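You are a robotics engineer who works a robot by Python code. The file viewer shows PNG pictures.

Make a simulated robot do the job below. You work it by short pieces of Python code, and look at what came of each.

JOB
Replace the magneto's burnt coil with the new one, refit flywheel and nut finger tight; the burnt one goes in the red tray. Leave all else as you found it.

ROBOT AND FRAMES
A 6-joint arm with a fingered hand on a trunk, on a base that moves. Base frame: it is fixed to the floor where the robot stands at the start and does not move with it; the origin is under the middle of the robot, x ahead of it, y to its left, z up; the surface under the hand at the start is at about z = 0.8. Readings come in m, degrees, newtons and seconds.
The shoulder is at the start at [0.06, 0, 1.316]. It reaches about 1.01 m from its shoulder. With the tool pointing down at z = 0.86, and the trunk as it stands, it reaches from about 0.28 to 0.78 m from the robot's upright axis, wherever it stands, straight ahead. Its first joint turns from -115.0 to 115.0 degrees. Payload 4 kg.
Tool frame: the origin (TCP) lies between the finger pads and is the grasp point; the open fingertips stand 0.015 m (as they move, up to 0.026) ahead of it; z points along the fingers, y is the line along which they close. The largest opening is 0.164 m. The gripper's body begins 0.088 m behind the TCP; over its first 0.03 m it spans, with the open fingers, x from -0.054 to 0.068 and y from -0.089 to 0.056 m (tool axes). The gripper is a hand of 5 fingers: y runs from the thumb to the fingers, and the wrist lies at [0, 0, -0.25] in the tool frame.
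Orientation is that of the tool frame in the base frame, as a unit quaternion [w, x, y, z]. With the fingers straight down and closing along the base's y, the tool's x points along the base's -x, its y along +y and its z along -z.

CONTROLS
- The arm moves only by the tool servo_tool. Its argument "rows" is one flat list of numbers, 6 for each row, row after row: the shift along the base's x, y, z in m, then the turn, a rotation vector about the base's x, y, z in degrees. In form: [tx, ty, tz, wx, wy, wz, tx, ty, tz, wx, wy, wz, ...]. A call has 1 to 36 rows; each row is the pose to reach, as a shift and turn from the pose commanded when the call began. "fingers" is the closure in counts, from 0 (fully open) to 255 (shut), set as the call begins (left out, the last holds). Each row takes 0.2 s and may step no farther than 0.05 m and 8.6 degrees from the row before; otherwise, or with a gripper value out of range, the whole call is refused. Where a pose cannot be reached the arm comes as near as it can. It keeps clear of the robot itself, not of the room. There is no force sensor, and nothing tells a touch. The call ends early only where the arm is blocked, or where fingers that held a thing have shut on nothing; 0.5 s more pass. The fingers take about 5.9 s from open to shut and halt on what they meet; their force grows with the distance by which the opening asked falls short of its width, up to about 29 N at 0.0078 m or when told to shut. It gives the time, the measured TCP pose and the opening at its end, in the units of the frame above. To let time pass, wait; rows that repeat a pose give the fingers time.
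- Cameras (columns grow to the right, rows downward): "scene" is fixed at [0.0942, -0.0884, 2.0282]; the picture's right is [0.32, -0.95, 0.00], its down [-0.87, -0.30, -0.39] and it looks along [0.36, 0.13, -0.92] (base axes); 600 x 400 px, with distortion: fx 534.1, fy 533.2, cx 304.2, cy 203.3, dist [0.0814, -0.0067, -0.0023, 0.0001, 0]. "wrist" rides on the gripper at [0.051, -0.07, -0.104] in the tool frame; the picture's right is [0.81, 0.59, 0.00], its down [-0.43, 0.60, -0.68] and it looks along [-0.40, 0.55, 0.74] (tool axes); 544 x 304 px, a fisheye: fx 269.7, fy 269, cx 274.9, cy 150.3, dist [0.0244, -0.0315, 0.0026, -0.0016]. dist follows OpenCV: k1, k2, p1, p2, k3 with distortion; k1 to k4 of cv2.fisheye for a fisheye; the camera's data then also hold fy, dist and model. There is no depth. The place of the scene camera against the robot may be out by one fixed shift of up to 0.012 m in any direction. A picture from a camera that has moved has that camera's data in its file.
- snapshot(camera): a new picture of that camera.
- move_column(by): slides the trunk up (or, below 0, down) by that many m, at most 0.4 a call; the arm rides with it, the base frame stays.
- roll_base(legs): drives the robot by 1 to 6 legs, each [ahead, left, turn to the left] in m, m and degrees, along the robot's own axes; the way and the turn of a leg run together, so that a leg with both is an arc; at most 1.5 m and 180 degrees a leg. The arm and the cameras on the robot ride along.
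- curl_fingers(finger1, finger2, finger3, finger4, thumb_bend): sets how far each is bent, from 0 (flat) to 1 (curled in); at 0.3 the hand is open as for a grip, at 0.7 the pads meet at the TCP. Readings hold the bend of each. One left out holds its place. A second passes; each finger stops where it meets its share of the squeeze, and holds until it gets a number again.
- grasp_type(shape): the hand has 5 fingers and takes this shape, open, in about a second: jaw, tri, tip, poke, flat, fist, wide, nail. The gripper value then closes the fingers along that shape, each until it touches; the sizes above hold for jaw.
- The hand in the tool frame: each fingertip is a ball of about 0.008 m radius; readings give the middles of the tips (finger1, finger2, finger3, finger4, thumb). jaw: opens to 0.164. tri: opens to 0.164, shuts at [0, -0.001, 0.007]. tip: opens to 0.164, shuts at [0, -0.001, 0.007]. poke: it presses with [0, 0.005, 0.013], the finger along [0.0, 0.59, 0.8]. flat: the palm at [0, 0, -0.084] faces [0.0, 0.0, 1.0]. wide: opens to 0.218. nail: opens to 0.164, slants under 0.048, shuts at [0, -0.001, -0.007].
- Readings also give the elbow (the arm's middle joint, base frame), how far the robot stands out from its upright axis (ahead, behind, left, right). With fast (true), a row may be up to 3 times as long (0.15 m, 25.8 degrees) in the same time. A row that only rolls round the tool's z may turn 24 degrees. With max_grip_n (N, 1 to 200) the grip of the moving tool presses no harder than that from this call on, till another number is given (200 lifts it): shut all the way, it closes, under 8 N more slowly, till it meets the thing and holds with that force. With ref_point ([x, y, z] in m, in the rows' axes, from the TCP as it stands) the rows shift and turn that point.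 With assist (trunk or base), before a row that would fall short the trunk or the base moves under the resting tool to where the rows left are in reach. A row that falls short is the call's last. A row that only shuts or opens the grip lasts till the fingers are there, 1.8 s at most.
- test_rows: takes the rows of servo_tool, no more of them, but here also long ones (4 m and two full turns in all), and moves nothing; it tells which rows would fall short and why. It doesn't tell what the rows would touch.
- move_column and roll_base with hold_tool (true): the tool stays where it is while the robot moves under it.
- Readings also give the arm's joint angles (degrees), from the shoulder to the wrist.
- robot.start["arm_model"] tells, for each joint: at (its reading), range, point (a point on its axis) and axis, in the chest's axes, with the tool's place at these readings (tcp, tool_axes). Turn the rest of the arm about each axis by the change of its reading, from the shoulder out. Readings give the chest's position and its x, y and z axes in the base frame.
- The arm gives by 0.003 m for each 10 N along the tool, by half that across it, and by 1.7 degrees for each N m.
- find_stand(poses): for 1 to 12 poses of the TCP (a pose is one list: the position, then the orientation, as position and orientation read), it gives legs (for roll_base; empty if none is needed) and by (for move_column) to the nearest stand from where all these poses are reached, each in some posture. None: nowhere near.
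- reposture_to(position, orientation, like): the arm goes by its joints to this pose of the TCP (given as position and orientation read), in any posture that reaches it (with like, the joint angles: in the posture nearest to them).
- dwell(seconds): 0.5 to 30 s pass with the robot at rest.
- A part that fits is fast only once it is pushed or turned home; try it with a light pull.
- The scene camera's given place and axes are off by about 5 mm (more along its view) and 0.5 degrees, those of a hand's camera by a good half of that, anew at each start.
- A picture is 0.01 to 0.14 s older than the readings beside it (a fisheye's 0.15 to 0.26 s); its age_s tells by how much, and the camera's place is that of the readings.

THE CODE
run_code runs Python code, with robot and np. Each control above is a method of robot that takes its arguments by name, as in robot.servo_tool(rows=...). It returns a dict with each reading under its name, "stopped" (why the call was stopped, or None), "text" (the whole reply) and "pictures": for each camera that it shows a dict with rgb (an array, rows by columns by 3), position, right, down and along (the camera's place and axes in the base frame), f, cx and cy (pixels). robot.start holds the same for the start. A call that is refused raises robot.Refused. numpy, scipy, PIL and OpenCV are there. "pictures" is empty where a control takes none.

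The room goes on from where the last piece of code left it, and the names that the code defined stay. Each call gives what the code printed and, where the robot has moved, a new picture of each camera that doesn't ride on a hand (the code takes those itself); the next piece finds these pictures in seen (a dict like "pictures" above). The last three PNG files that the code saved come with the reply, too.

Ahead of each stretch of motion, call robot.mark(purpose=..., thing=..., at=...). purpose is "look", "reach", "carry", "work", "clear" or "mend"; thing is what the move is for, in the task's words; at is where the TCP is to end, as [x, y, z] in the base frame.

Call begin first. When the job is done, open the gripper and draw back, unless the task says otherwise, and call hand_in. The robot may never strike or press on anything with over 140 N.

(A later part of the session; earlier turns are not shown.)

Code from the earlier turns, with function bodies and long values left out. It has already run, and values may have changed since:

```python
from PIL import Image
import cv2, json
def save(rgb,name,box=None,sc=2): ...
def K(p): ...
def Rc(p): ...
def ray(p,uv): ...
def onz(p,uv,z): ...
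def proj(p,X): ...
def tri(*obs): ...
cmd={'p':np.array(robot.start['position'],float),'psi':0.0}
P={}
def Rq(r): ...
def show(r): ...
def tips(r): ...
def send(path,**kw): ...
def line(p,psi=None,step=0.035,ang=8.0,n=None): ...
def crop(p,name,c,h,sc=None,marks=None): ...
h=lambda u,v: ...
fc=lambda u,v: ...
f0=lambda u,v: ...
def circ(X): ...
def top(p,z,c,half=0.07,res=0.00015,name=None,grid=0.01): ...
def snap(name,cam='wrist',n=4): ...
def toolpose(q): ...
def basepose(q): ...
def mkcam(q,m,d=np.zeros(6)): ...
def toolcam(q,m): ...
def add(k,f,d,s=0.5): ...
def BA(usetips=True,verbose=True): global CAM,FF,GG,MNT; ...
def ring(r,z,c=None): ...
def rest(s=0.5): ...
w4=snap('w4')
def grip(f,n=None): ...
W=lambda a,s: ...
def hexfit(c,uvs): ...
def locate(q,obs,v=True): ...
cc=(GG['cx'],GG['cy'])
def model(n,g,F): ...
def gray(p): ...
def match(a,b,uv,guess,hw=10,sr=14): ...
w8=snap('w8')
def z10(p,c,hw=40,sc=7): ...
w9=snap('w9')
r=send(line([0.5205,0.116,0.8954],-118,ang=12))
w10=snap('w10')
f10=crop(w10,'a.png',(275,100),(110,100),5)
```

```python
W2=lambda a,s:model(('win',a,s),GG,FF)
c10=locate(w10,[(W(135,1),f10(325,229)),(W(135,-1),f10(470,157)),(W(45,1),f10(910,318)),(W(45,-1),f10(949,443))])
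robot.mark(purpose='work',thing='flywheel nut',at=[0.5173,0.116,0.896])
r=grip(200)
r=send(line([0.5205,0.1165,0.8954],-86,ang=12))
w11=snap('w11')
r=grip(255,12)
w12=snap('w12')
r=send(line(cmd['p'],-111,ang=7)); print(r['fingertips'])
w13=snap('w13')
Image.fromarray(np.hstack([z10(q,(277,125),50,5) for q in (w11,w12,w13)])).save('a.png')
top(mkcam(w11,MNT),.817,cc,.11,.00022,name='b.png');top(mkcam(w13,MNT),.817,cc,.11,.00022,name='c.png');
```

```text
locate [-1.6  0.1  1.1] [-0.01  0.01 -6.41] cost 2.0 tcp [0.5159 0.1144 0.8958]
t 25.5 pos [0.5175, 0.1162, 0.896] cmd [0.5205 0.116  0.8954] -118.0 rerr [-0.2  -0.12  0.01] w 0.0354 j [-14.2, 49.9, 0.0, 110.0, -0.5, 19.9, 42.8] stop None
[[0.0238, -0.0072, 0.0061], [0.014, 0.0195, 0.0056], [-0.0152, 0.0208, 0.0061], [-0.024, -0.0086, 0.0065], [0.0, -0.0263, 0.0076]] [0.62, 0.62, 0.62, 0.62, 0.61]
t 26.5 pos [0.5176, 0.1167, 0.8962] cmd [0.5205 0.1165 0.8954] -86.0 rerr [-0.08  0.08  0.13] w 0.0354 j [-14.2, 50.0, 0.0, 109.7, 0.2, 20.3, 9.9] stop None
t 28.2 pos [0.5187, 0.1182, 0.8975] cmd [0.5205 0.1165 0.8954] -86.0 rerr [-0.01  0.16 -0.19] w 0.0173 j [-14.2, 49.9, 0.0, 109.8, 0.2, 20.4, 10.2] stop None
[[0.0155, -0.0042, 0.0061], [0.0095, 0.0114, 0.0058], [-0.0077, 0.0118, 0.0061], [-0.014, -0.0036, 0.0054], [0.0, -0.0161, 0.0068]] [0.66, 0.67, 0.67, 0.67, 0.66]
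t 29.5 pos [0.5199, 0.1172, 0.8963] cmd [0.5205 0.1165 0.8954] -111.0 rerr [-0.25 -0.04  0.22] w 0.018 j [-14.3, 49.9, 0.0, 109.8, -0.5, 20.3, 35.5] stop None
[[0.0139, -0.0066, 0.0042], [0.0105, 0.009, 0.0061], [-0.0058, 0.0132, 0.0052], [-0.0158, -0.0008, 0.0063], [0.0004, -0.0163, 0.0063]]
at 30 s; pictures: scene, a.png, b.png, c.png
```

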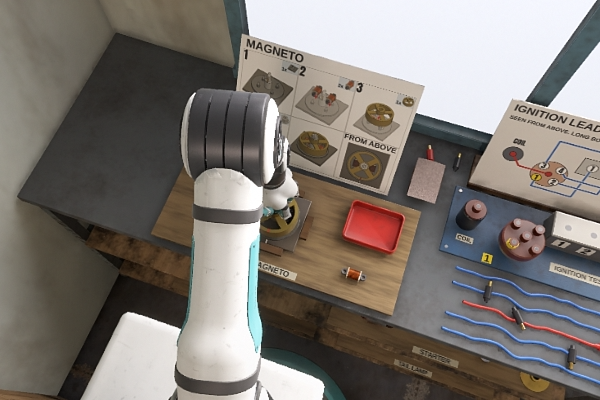

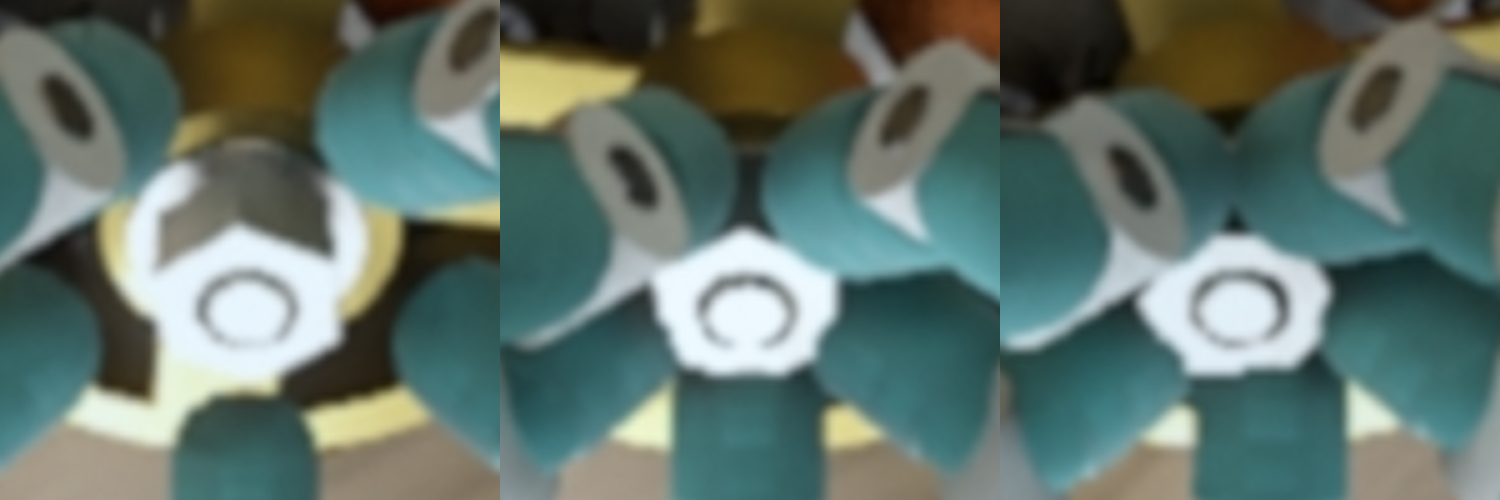

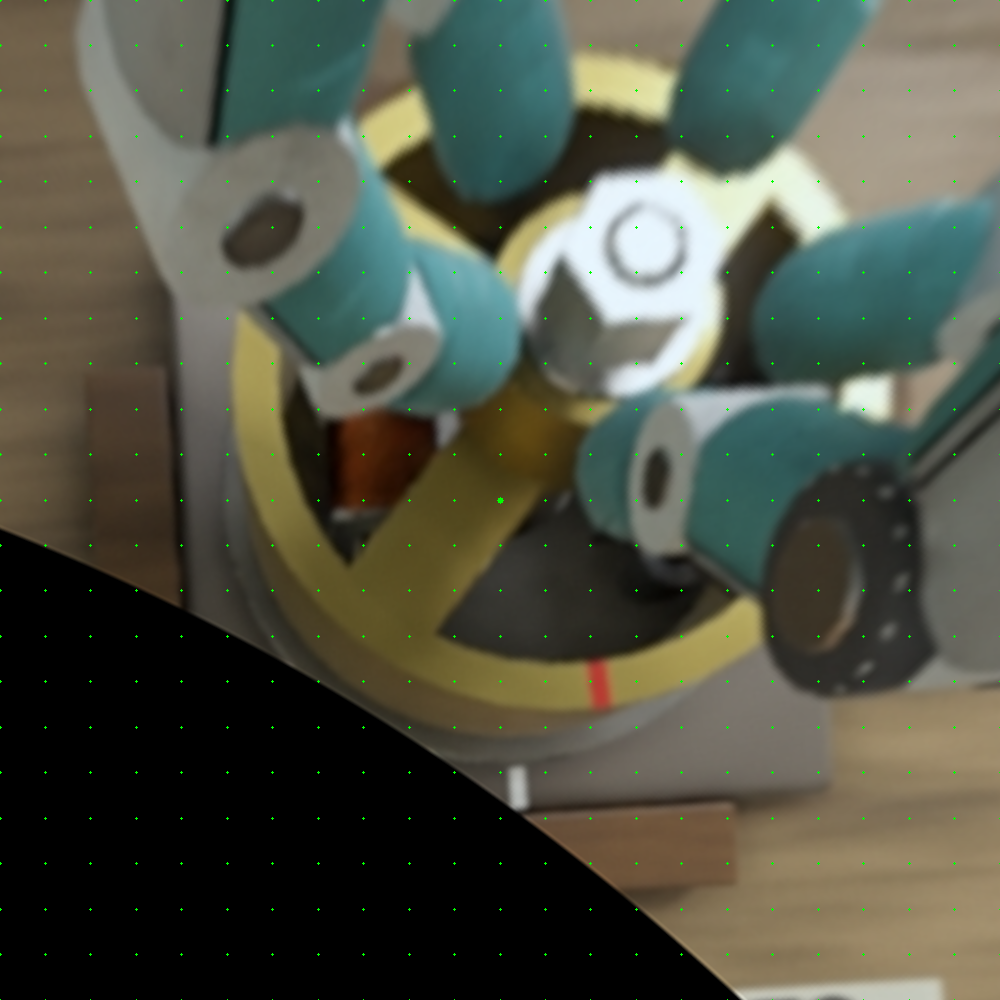

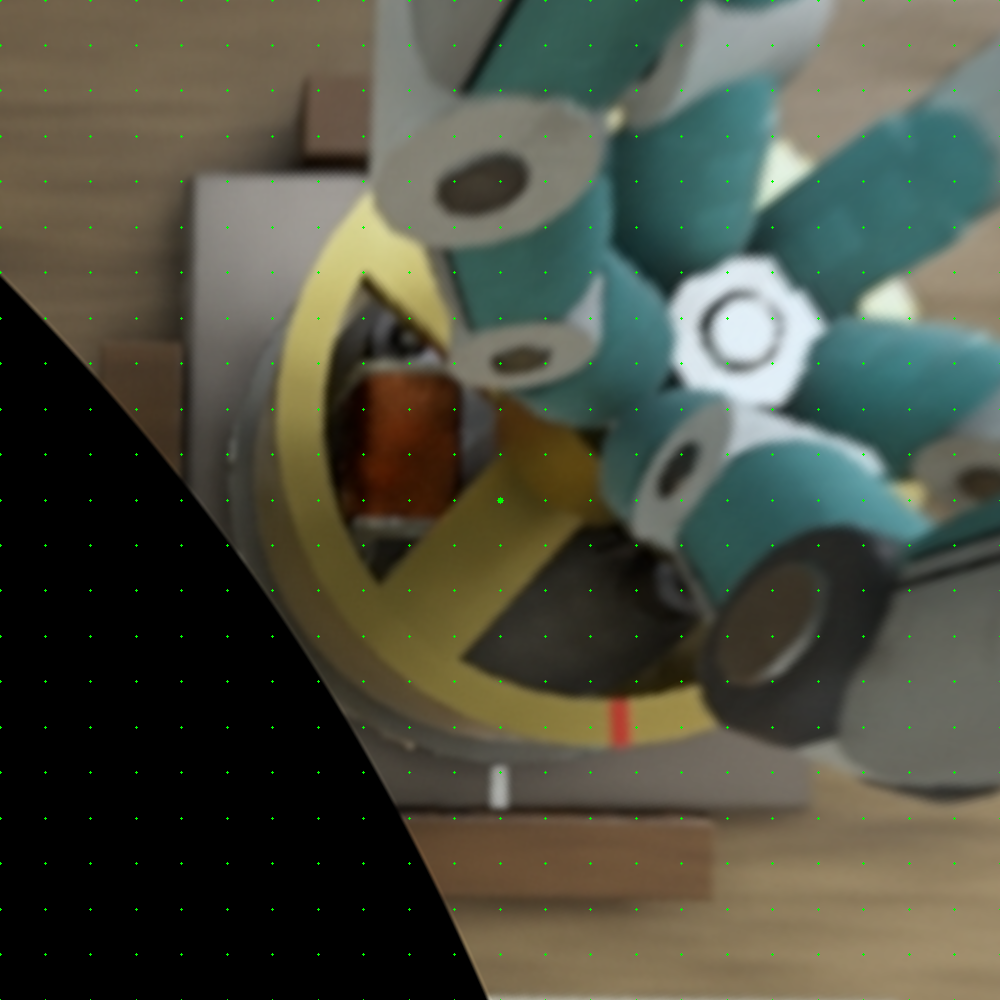

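```python
robot.mark(purpose='work',thing='flywheel nut',at=[0.5173,0.116,0.895])
r=grip(200)
r=send(line([0.5197,0.1158,0.8938],-208,ang=20))
w14=snap('w14')
r=grip(255,200)
w15=snap('w15')
r=send(line(cmd['p'],-160,ang=6)); print(r['fingertips'])
w16=snap('w16')
Image.fromarray(np.hstack([z10(q,(277,125),50,5) for q in (w14,w15,w16)])).save('a.png')
top(mkcam(w15,MNT),.817,cc,.11,.00022,name='b.png');top(mkcam(w16,MNT),.817,cc,.11,.00022,name='c.png');
```

```text
t 31.2 pos [0.5196, 0.1171, 0.8959] cmd [0.5205 0.1165 0.8954] -111.0 rerr [-0.29  0.22 -0.03] w 0.0354 j [-14.3, 50.0, 0.0, 109.7, -0.5, 20.4, 35.9] stop None
[[0.0246, -0.0084, 0.0073], [0.0147, 0.0208, 0.0063], [-0.0153, 0.0212, 0.0073], [-0.0259, -0.0081, 0.0067], [0.0008, -0.0258, 0.0055]] [0.62, 0.61, 0.61, 0.61, 0.61]
t 32.7 pos [0.5169, 0.1166, 0.8957] cmd [0.5197 0.1158 0.8938] -208.0 rerr [-0.08  0.14 -0.35] w 0.0355 j [-14.2, 50.1, 0.0, 109.8, 0.1, 20.0, 132.3] stop None
t 34.1 pos [0.5174, 0.1167, 0.8966] cmd [0.5197 0.1158 0.8938] -208.0 rerr [-0.06  0.25  0.09] w 0.0164 j [-14.2, 50.0, 0.0, 109.8, 0.0, 20.5, 132.2] stop None
[[0.0175, -0.006, 0.0073], [0.0103, 0.014, 0.008], [-0.0105, 0.0146, 0.0068], [-0.0164, -0.0057, 0.0082], [-0.0004, -0.0165, 0.0054]] [0.64, 0.65, 0.65, 0.65, 0.65]
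t 36.2 pos [0.5189, 0.1187, 0.8945] cmd [0.5197 0.1158 0.8938] -160.0 rerr [-0.4   0.28 -0.19] w 0.0164 j [-14.4, 50.2, 0.0, 109.5, -0.8, 20.6, 85.4] stop None
[[0.0168, 0.0092, 0.0052], [-0.0017, 0.0196, 0.0058], [-0.0199, 0.0059, 0.0054], [-0.0111, -0.016, 0.0068], [0.0011, -0.0137, 0.005]]
at 37 s; pictures: scene, a.png, b.png, c.png
```

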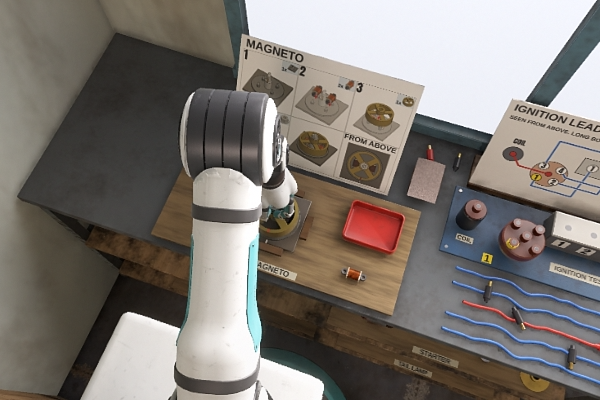

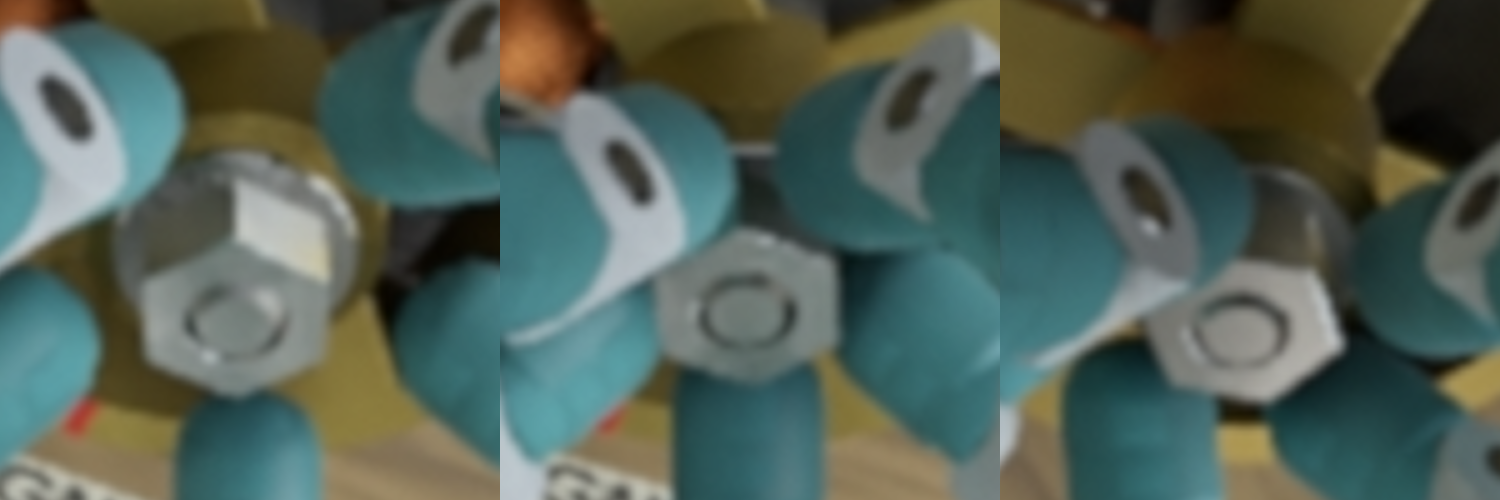

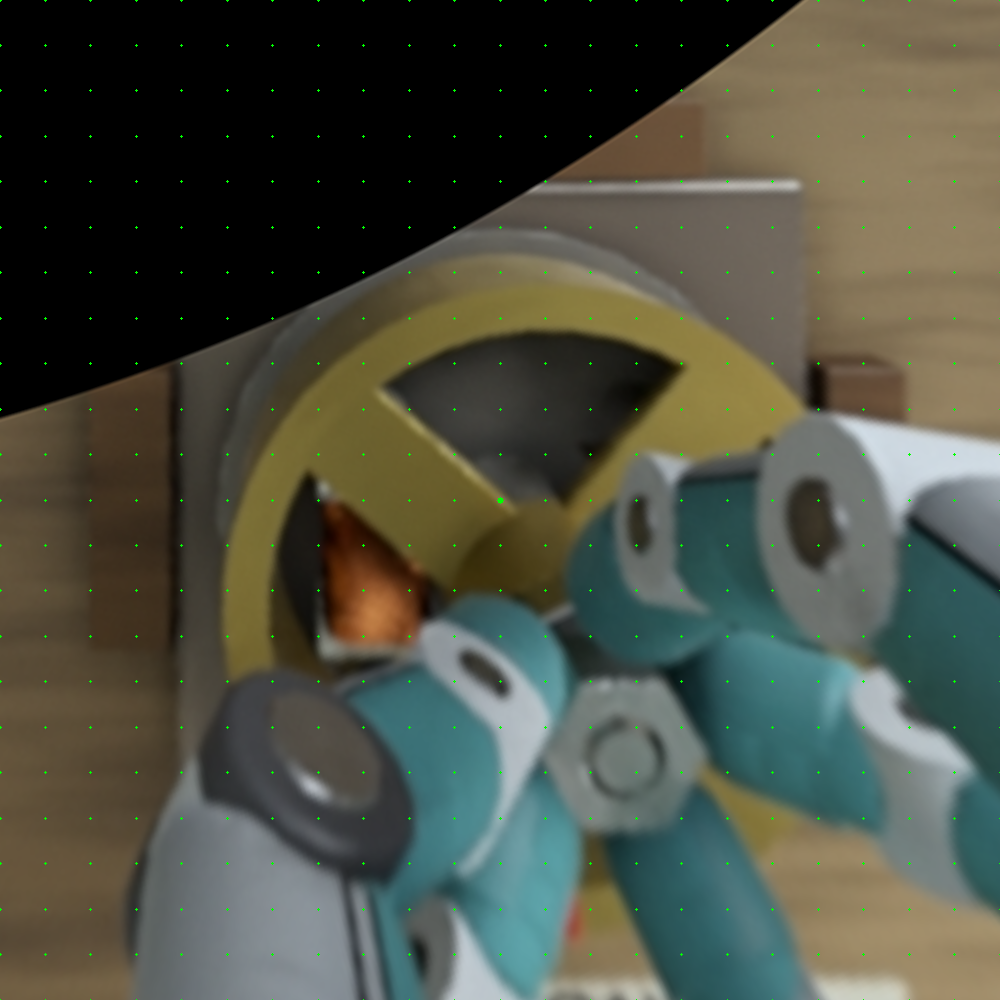

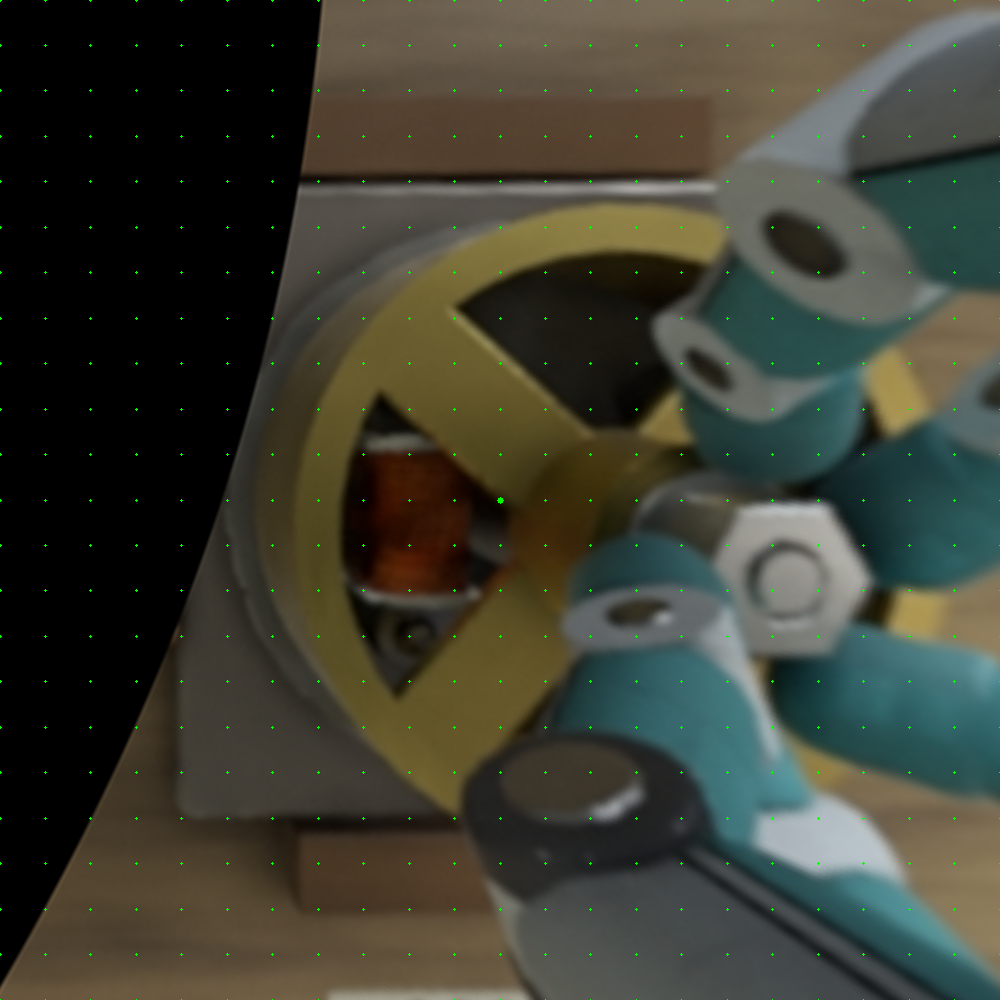

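```python
def nutview(L,name='a.png',z=.893):
    A=np.hstack([z10(q,(277,125),50,4) for q in L]); B=np.hstack([top(mkcam(q,MNT),z,cc,.025,.000125)[:400,:400] for q in L]); Image.fromarray(np.vstack([A,B])).save(name)
r=send(line([0.5197,0.1158,0.8938],-140,ang=7)); print(r['fingertips']); w17=snap('w17')
r=send(line([0.520,0.116,0.8938],-115,ang=7)); print(r['fingertips']); w18=snap('w18')
nutview([w16,w17,w18]); top(mkcam(w18,MNT),.817,cc,.11,.00022,name='c.png');
```

```text
t 40.0 pos [0.5157, 0.1176, 0.8949] cmd [0.5197 0.1158 0.8938] -140.0 rerr [-0.19  0.18  0.24] w 0.0172 j [-14.3, 49.9, 0.0, 110.2, 0.0, 20.0, 64.1] stop None
[[0.004, 0.0154, -0.004], [-0.0123, 0.01, -0.0025], [-0.0134, -0.0051, -0.0009], [-0.0089, -0.0136, 0.004], [-0.0003, -0.0122, 0.0031]]
t 41.2 pos [0.5157, 0.1167, 0.8959] cmd [0.52   0.116  0.8938] -115.0 rerr [-0.28  0.23 -0.58] w 0.017 j [-14.3, 50.1, 0.0, 110.0, -0.3, 20.1, 40.1] stop None
[[0.003, 0.0158, -0.0044], [-0.0132, 0.0108, -0.0026], [-0.0134, -0.0051, -0.0009], [-0.0089, -0.0136, 0.004], [-0.0003, -0.0122, 0.0031]]
at 41 s; pictures: scene, a.png, c.png
```

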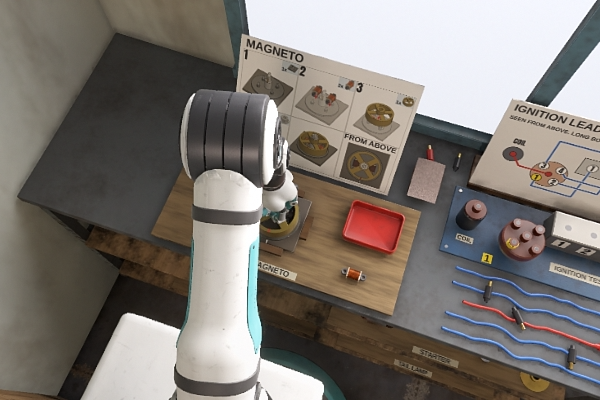

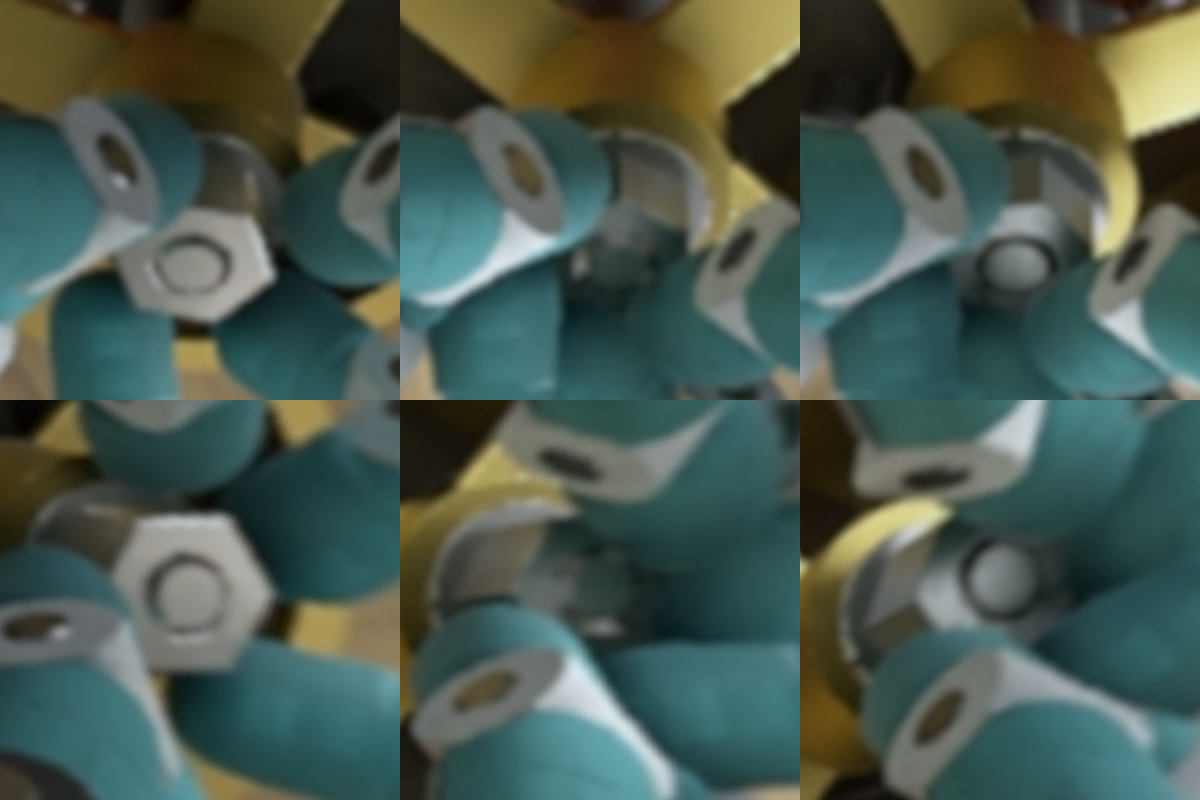

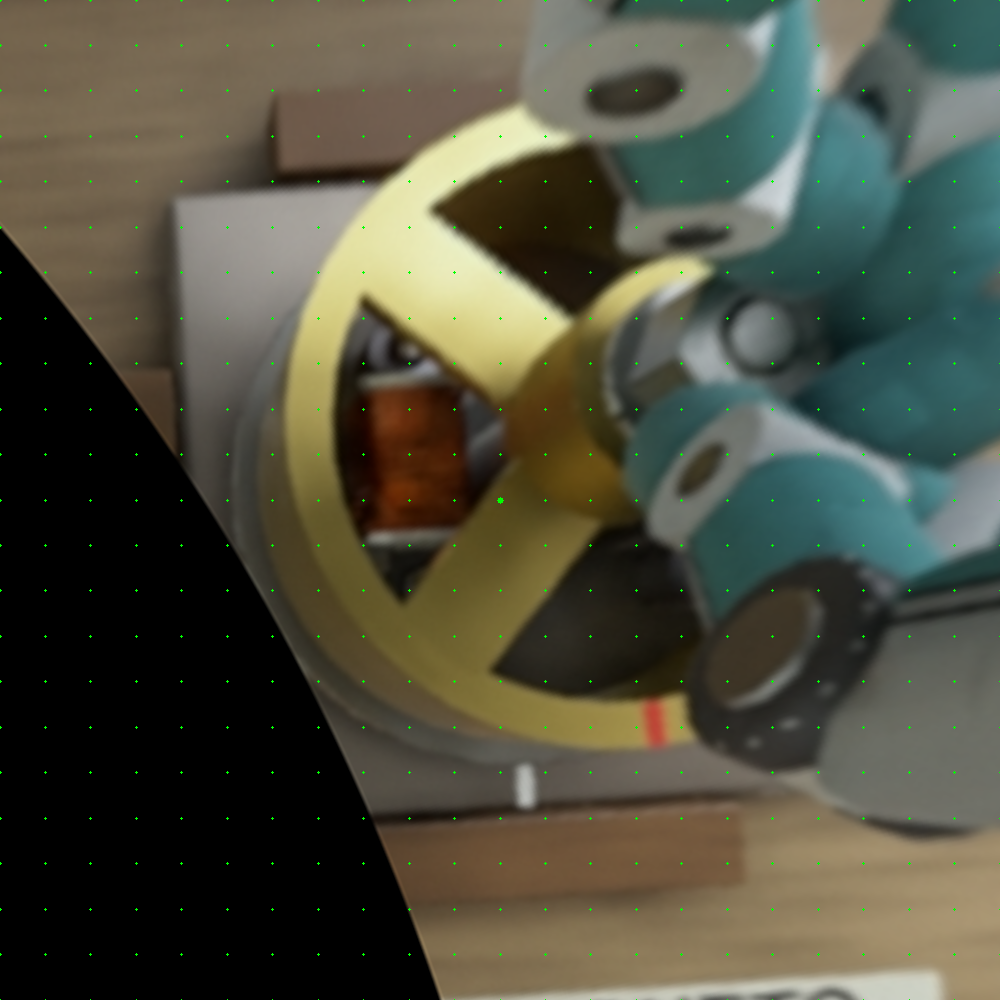

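```python
robot.mark(purpose='work',thing='flywheel nut',at=[0.5173,0.116,0.895])
r=grip(200)
r=send(line([0.5200,0.1158,0.8930],-158,ang=15))
w19=snap('w19')
r=grip(255,200)
w20=snap('w20')
r=send(line(cmd['p'],-196,ang=7)); print(r['fingertips']); w21=snap('w21')
nutview([w19,w20,w21]); top(mkcam(w21,MNT),.817,cc,.11,.00022,name='c.png');
```

```text
t 42.3 pos [0.5192, 0.117, 0.8945] cmd [0.52   0.116  0.8938] -115.0 rerr [-0.16  0.04 -0.22] w 0.0363 j [-14.2, 50.2, 0.0, 109.8, -0.4, 20.0, 39.9] stop None
[[0.0266, -0.0089, 0.0064], [0.0151, 0.0207, 0.0071], [-0.0146, 0.0211, 0.0067], [-0.0243, -0.0081, 0.0058], [-0.0001, -0.0258, 0.0069]] [0.6, 0.61, 0.61, 0.62, 0.61]
t 43.8 pos [0.5189, 0.1153, 0.8933] cmd [0.52   0.1158 0.893 ] -158.0 rerr [-0.13  0.09  0.01] w 0.036 j [-14.1, 50.3, 0.0, 109.7, 0.1, 20.1, 82.0] stop None
t 45.1 pos [0.5191, 0.1174, 0.8963] cmd [0.52   0.1158 0.893 ] -158.0 rerr [-0.11 -0.02  0.01] w 0.0169 j [-14.2, 50.0, 0.0, 109.8, -0.2, 20.1, 82.3] stop None
[[0.014, -0.005, 0.0053], [0.0094, 0.0141, 0.0079], [-0.0084, 0.0125, 0.0058], [-0.017, -0.0048, 0.0069], [0.0001, -0.0169, 0.0057]] [0.68, 0.65, 0.67, 0.65, 0.66]
t 46.9 pos [0.5188, 0.1179, 0.896] cmd [0.52   0.1158 0.893 ] -196.0 rerr [-0.49 -0.16  0.26] w 0.0172 j [-14.4, 50.0, 0.0, 109.8, -1.2, 20.0, 121.2] stop None
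[[0.0129, -0.0088, 0.0047], [0.0166, 0.0091, 0.0065], [-0.0028, 0.0163, 0.0045], [-0.019, 0.0018, 0.0069], [0.0004, -0.0142, 0.0057]]
at 47 s; pictures: scene, a.png, c.png
```

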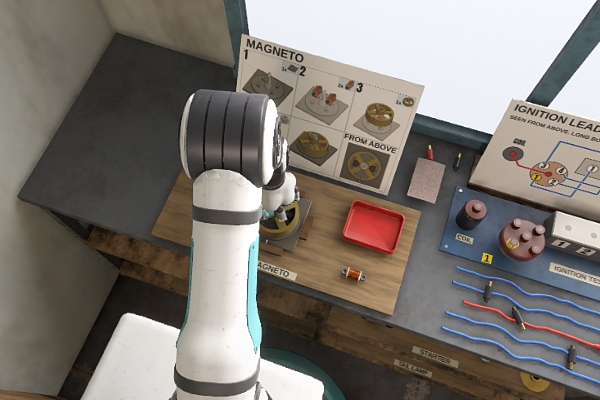

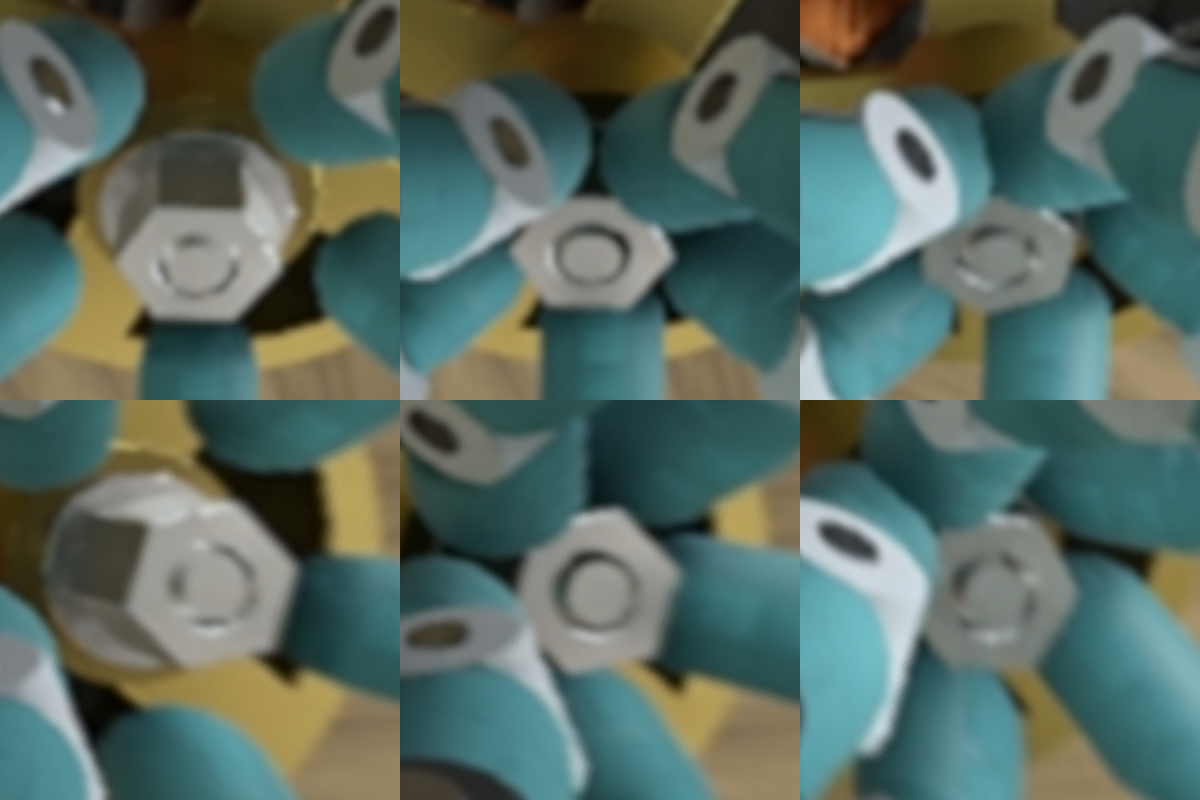

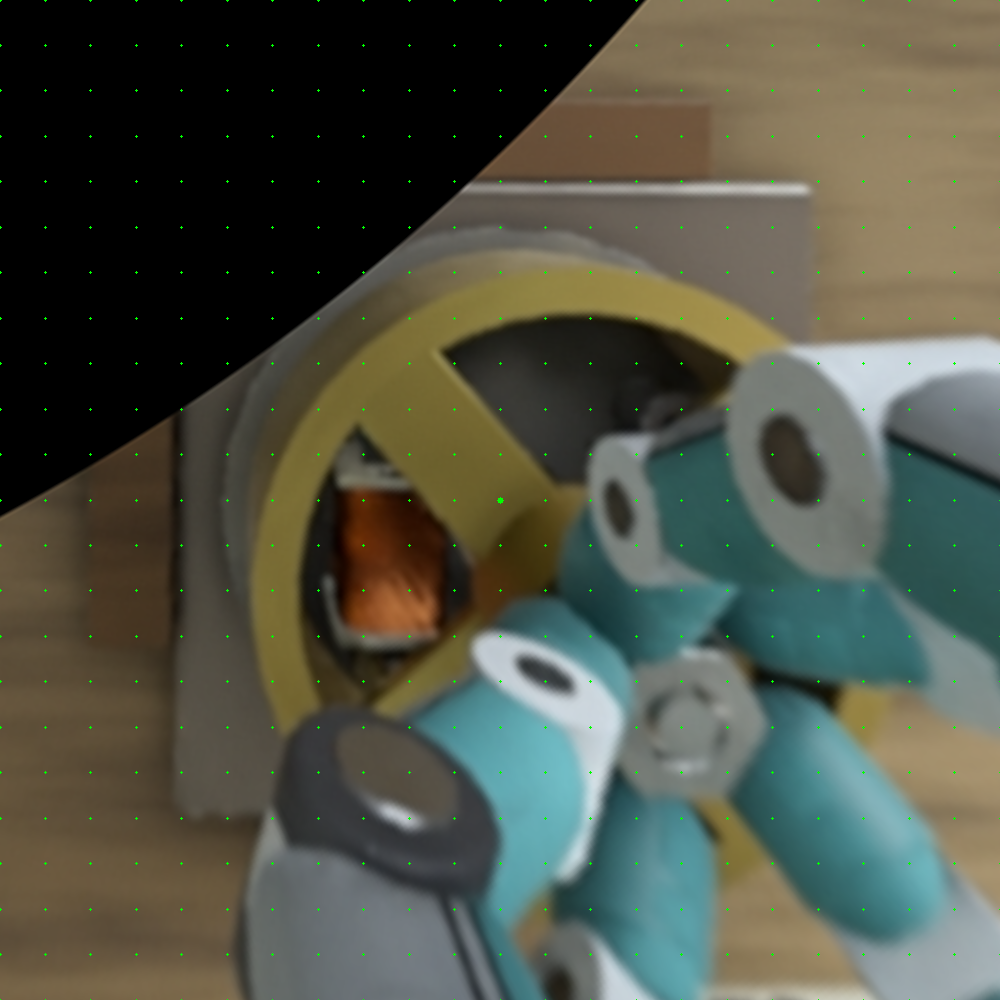

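```python
from scipy.ndimage import map_coordinates as mc, gaussian_filter as gf
from scipy.optimize import minimize
def samp(im,uv): return mc(im,[uv[:,1],uv[:,0]],order=1,mode='nearest')
def teal(q):
    a=q['rgb'].astype(float); m=((a[...,1]>a[...,0]*1.25+4)&(a[...,2]>a[...,0]*1.2+4)).astype(np.uint8); return cv2.dilate(m,np.ones((3,3),np.uint8)).astype(float)
def yellow(q):
    a=q['rgb'].astype(float); return np.clip((np.minimum(a[...,0],a[...,1])-a[...,2]-15)/25,0,1)*(a[...,1]>.7*a[...,0])
def wheelfit(q,x0=None,z=None,c=None):
    c=c or mkcam(q,MNT); Y=gf(yellow(q),.8); T=teal(q); z=z or GG['zw']; pts=[];nr=[]
    for k in range(4):
        a=np.radians(45+90*k); e=np.array([np.cos(a),np.sin(a)]); n=np.array([-e[1],e[0]])
        for s in np.linspace(.022,.044,12):
            for sg in(1,-1): pts.append(e*s+sg*n*.0091); nr.append(sg*n)
        for b in np.radians(np.linspace(-30,30,14)+90*k): e=np.array([np.cos(b),np.sin(b)]); pts.append(e*.0468); nr.append(-e)
    pts=np.array(pts);nr=np.array(nr)
    def sc(x,d=.0008):
        R=np.array([[np.cos(x[2]),-np.sin(x[2])],[np.sin(x[2]),np.cos(x[2])]]); X=pts@R.T+x[:2]; N=nr@R.T
        vis=((c['position'][:2]-X)*N).sum(1)<0.0
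        ui=proj(c,np.c_[X-N*d,np.full(len(X),z)]); uo=proj(c,np.c_[X+N*d,np.full(len(X),z)])
        return -np.sum((samp(Y,ui)-samp(Y,uo))*(1-samp(T,uo))*(1-samp(T,ui))*vis)
    x0=np.array([*cc,0.]) if x0 is None else np.array(x0); S=np.array([.001,.001,.02]); best=None
    for t in (-3,0,3,6):
        s=minimize(lambda y:sc(x0+y*S,.002),[0,0,t],method='Nelder-Mead',options=dict(initial_simplex=np.array([0,0,t])+np.r_[np.zeros((1,3)),np.eye(3)*1.5]))
        s=minimize(lambda y:sc(x0+y*S),s.x,method='Nelder-Mead',options=dict(initial_simplex=s.x+np.r_[np.zeros((1,3)),np.eye(3)*.5]))
        if best is None or s.fun<best.fun: best=s
    x=x0+best.x*S; return x[:2].round(4),round(float(np.degrees(x[2])),1),round(-best.fun)
T=[]
for k in (4,7,8,11,14,16,18,19,20,21):
    q=P['w%d'%k]; wf=wheelfit(q); print(k,q['cmd']['psi'],wf)
    im=top(mkcam(q,MNT),.893,wf[0],.015,.0001)[:299,:299].copy(); cv2.putText(im,str(k),(5,25),0,.8,(255,0,0),2); T.append(im)
Image.fromarray(np.vstack([np.hstack(T[:5]),np.hstack(T[5:])])).save('a.png')
```

```text
4 -208.0 (array([0.5167, 0.1154]), 0.1, 33)
7 -88.0 (array([0.5186, 0.1151]), 3.0, 31)
8 -208.0 (array([0.517 , 0.1186]), -0.9, 25)
11 -86.0 (array([0.5177, 0.1166]), 6.9, 27)
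14 -208.0 (array([0.5168, 0.1186]), -0.8, 25)
16 -160.0 (array([0.5172, 0.1178]), 2.7, 29)
18 -115.0 (array([0.5188, 0.1157]), 7.1, 29)
19 -158.0 (array([0.5186, 0.1147]), 3.8, 23)
20 -158.0 (array([0.5176, 0.1166]), 3.6, 31)
21 -196.0 (array([0.5178, 0.1164]), -3.4, 36)
at 47 s; pictures: a.png
```

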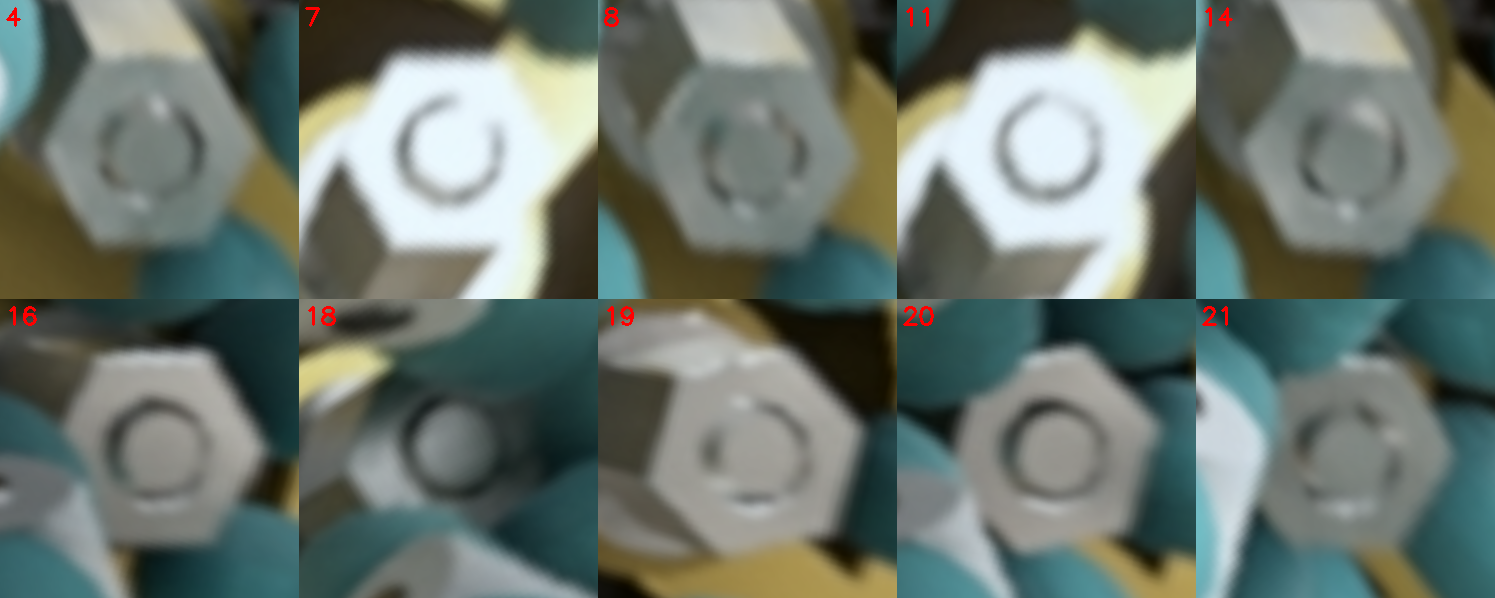

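```python
r=send(line(cmd['p'],-160,ang=7)); print(r['fingertips']); w22=snap('w22')
print(wheelfit(w22))
nutview([w21,w22])
```

```text
t 48.5 pos [0.5204, 0.1159, 0.8964] cmd [0.52   0.1158 0.893 ] -160.0 rerr [-0.53  0.37 -0.55] w 0.0172 j [-14.3, 50.1, 0.0, 109.4, -1.0, 20.9, 85.8] stop None
[[0.0139, -0.0028, 0.0052], [0.009, 0.0142, 0.0072], [-0.0098, 0.0115, 0.0061], [-0.0169, -0.0058, 0.0075], [0.0004, -0.0142, 0.0057]]
(array([0.5181, 0.115 ]), 1.1, 31)
at 48 s; pictures: scene, a.png
```

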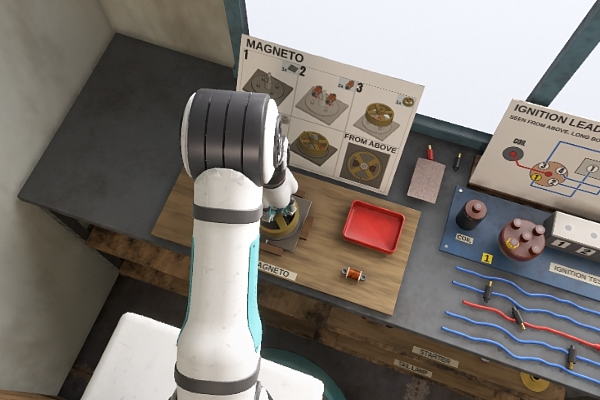

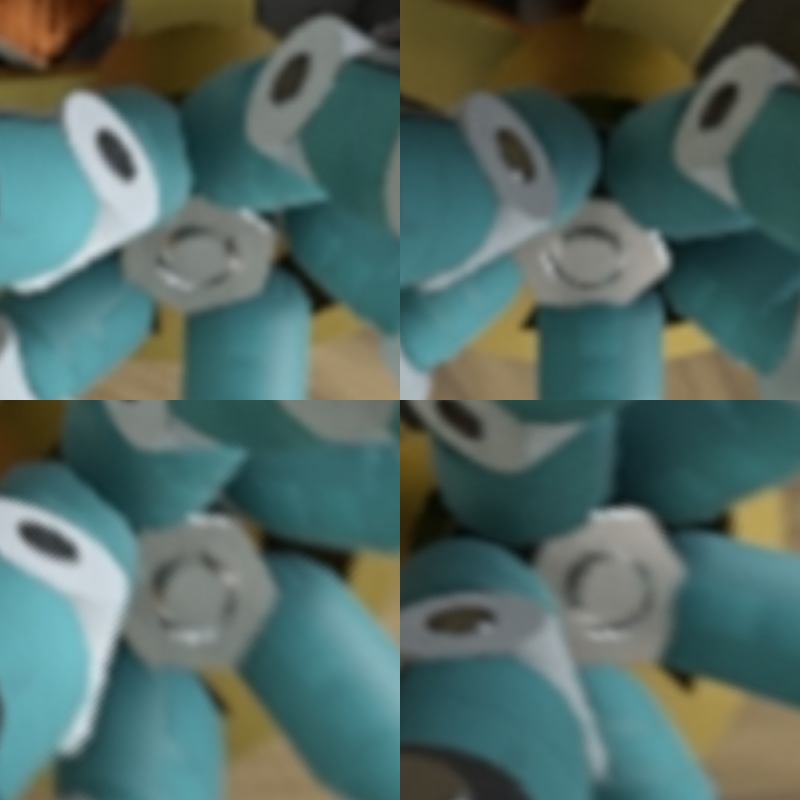

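```python
r=send(line(cmd['p'],-148,ang=3)); print(r['fingertips']); w23=snap('w23'); print(wheelfit(w23))
r=send(line(cmd['p'],-136,ang=3)); print(r['fingertips']); w24=snap('w24'); print(wheelfit(w24))
nutview([w22,w23,w24])
```

```text
t 49.7 pos [0.5202, 0.1161, 0.8965] cmd [0.52   0.1158 0.893 ] -148.0 rerr [-0.46  0.35 -0.79] w 0.0172 j [-14.3, 50.1, 0.0, 109.4, -0.9, 20.8, 74.0] stop None
[[0.0139, -0.0028, 0.0052], [0.0084, 0.0142, 0.0068], [-0.0084, 0.0134, 0.0055], [-0.0168, -0.0073, 0.0086], [0.0004, -0.0142, 0.0057]]
(array([0.5184, 0.115 ]), 4.6, 28)
t 50.9 pos [0.5201, 0.1164, 0.8965] cmd [0.52   0.1158 0.893 ] -136.0 rerr [-0.38  0.34 -0.31] w 0.0172 j [-14.3, 50.1, 0.0, 109.5, -0.7, 20.6, 61.3] stop None
[[0.0143, -0.0035, 0.0047], [0.0057, 0.0169, 0.007], [-0.0084, 0.0134, 0.0055], [-0.0158, -0.0115, 0.008], [0.0004, -0.0142, 0.0057]]
(array([0.5185, 0.1155]), 6.7, 25)
at 51 s; pictures: scene, a.png
```

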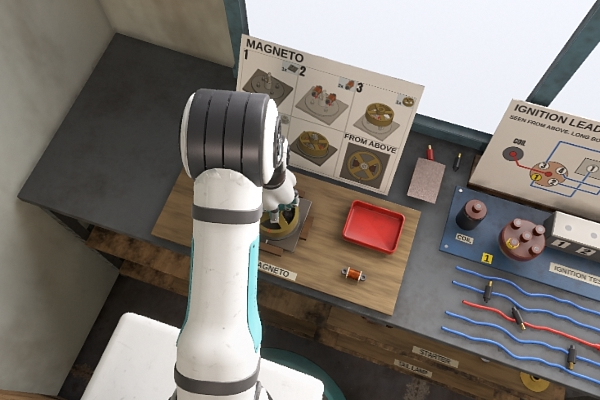

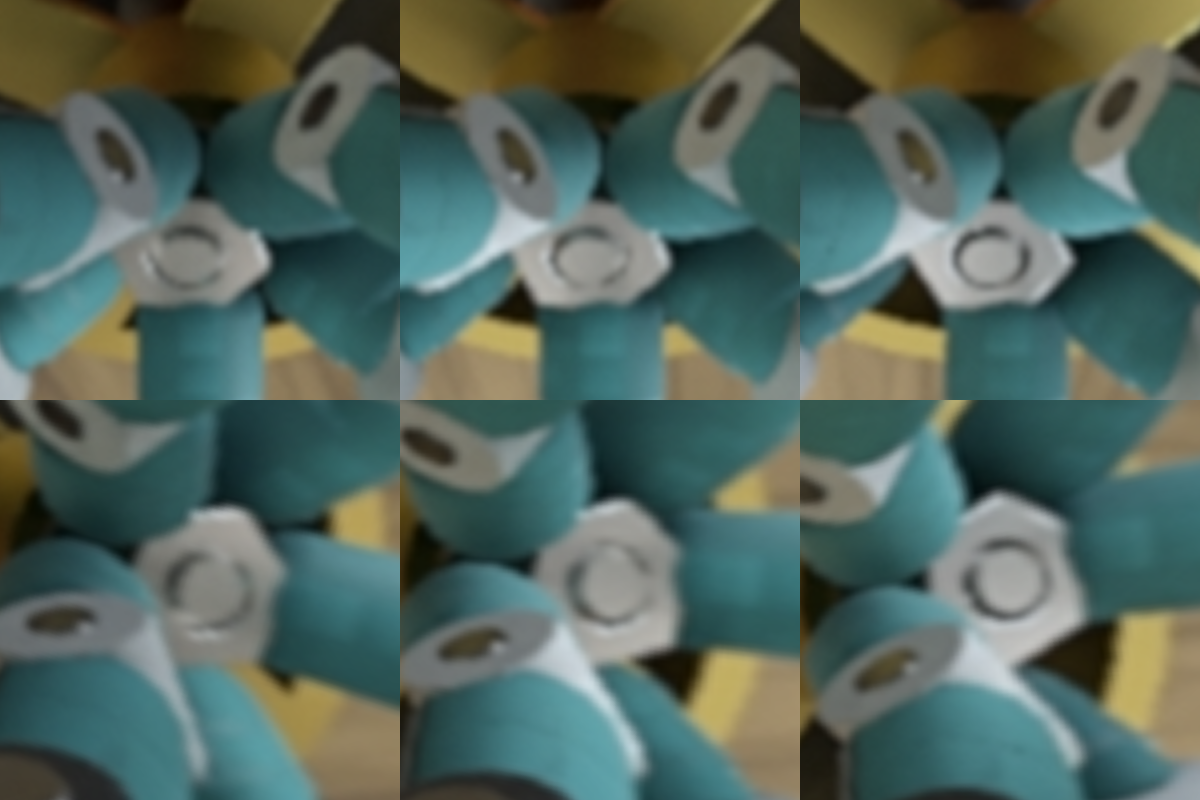

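```python
r=send(line([0.52,0.1158,0.895],-66,ang=7)); print(r['fingertips']); w25=snap('w25'); print(wheelfit(w25))
nutview([w24,w25])
```

```text
t 53.3 pos [0.5169, 0.1176, 0.8965] cmd [0.52   0.1158 0.895 ] -66.0 rerr [ 0.03 -0.16 -0.08] w 0.0171 j [-14.2, 49.9, 0.0, 110.1, 0.3, 19.9, -10.0] stop None
[[0.0132, -0.0025, 0.0044], [0.0006, 0.0158, 0.0052], [-0.0089, 0.0121, 0.0064], [-0.0074, -0.0153, 0.0036], [0.0004, -0.0142, 0.0057]]
(array([0.5186, 0.1154]), 4.8, 29)
at 53 s; pictures: scene, a.png
```

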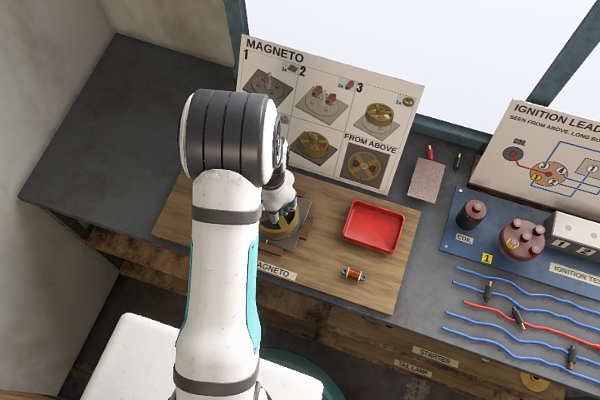

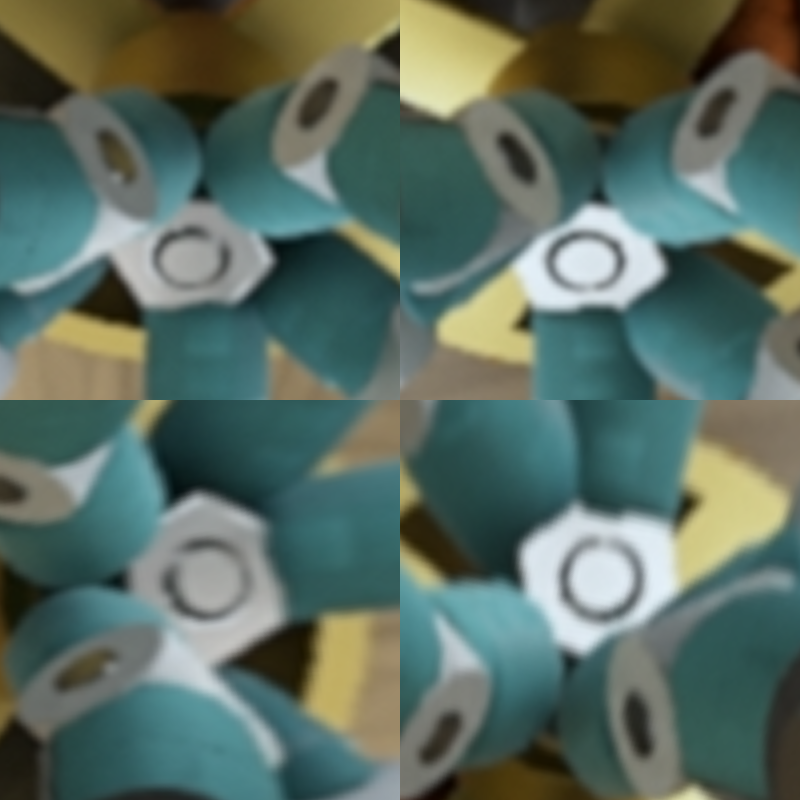

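```python
r=send(line([0.52,0.1158,0.8965],90,ang=12),max_grip_n=12); print(r['fingertips']); w26=snap('w26'); print(wheelfit(w26))
nutview([w25,w26]); save(w26['rgb'],'b.png',None,2)
```

```text
t 56.4 pos [0.518, 0.114, 0.8975] cmd [0.52   0.1158 0.8965] 90.0 rerr [ 0.16  0.32 -0.16] w 0.0172 j [-13.9, 49.8, 0.0, 109.8, 0.7, 20.6, -166.6] stop None
[[0.0135, -0.0024, 0.0044], [0.005, 0.0147, 0.0045], [-0.0087, 0.0136, 0.0061], [-0.008, -0.0148, 0.0042], [0.0003, -0.0141, 0.0063]]
(array([0.5177, 0.1171]), 5.8, 35)
at 56 s; pictures: scene, a.png, b.png
```

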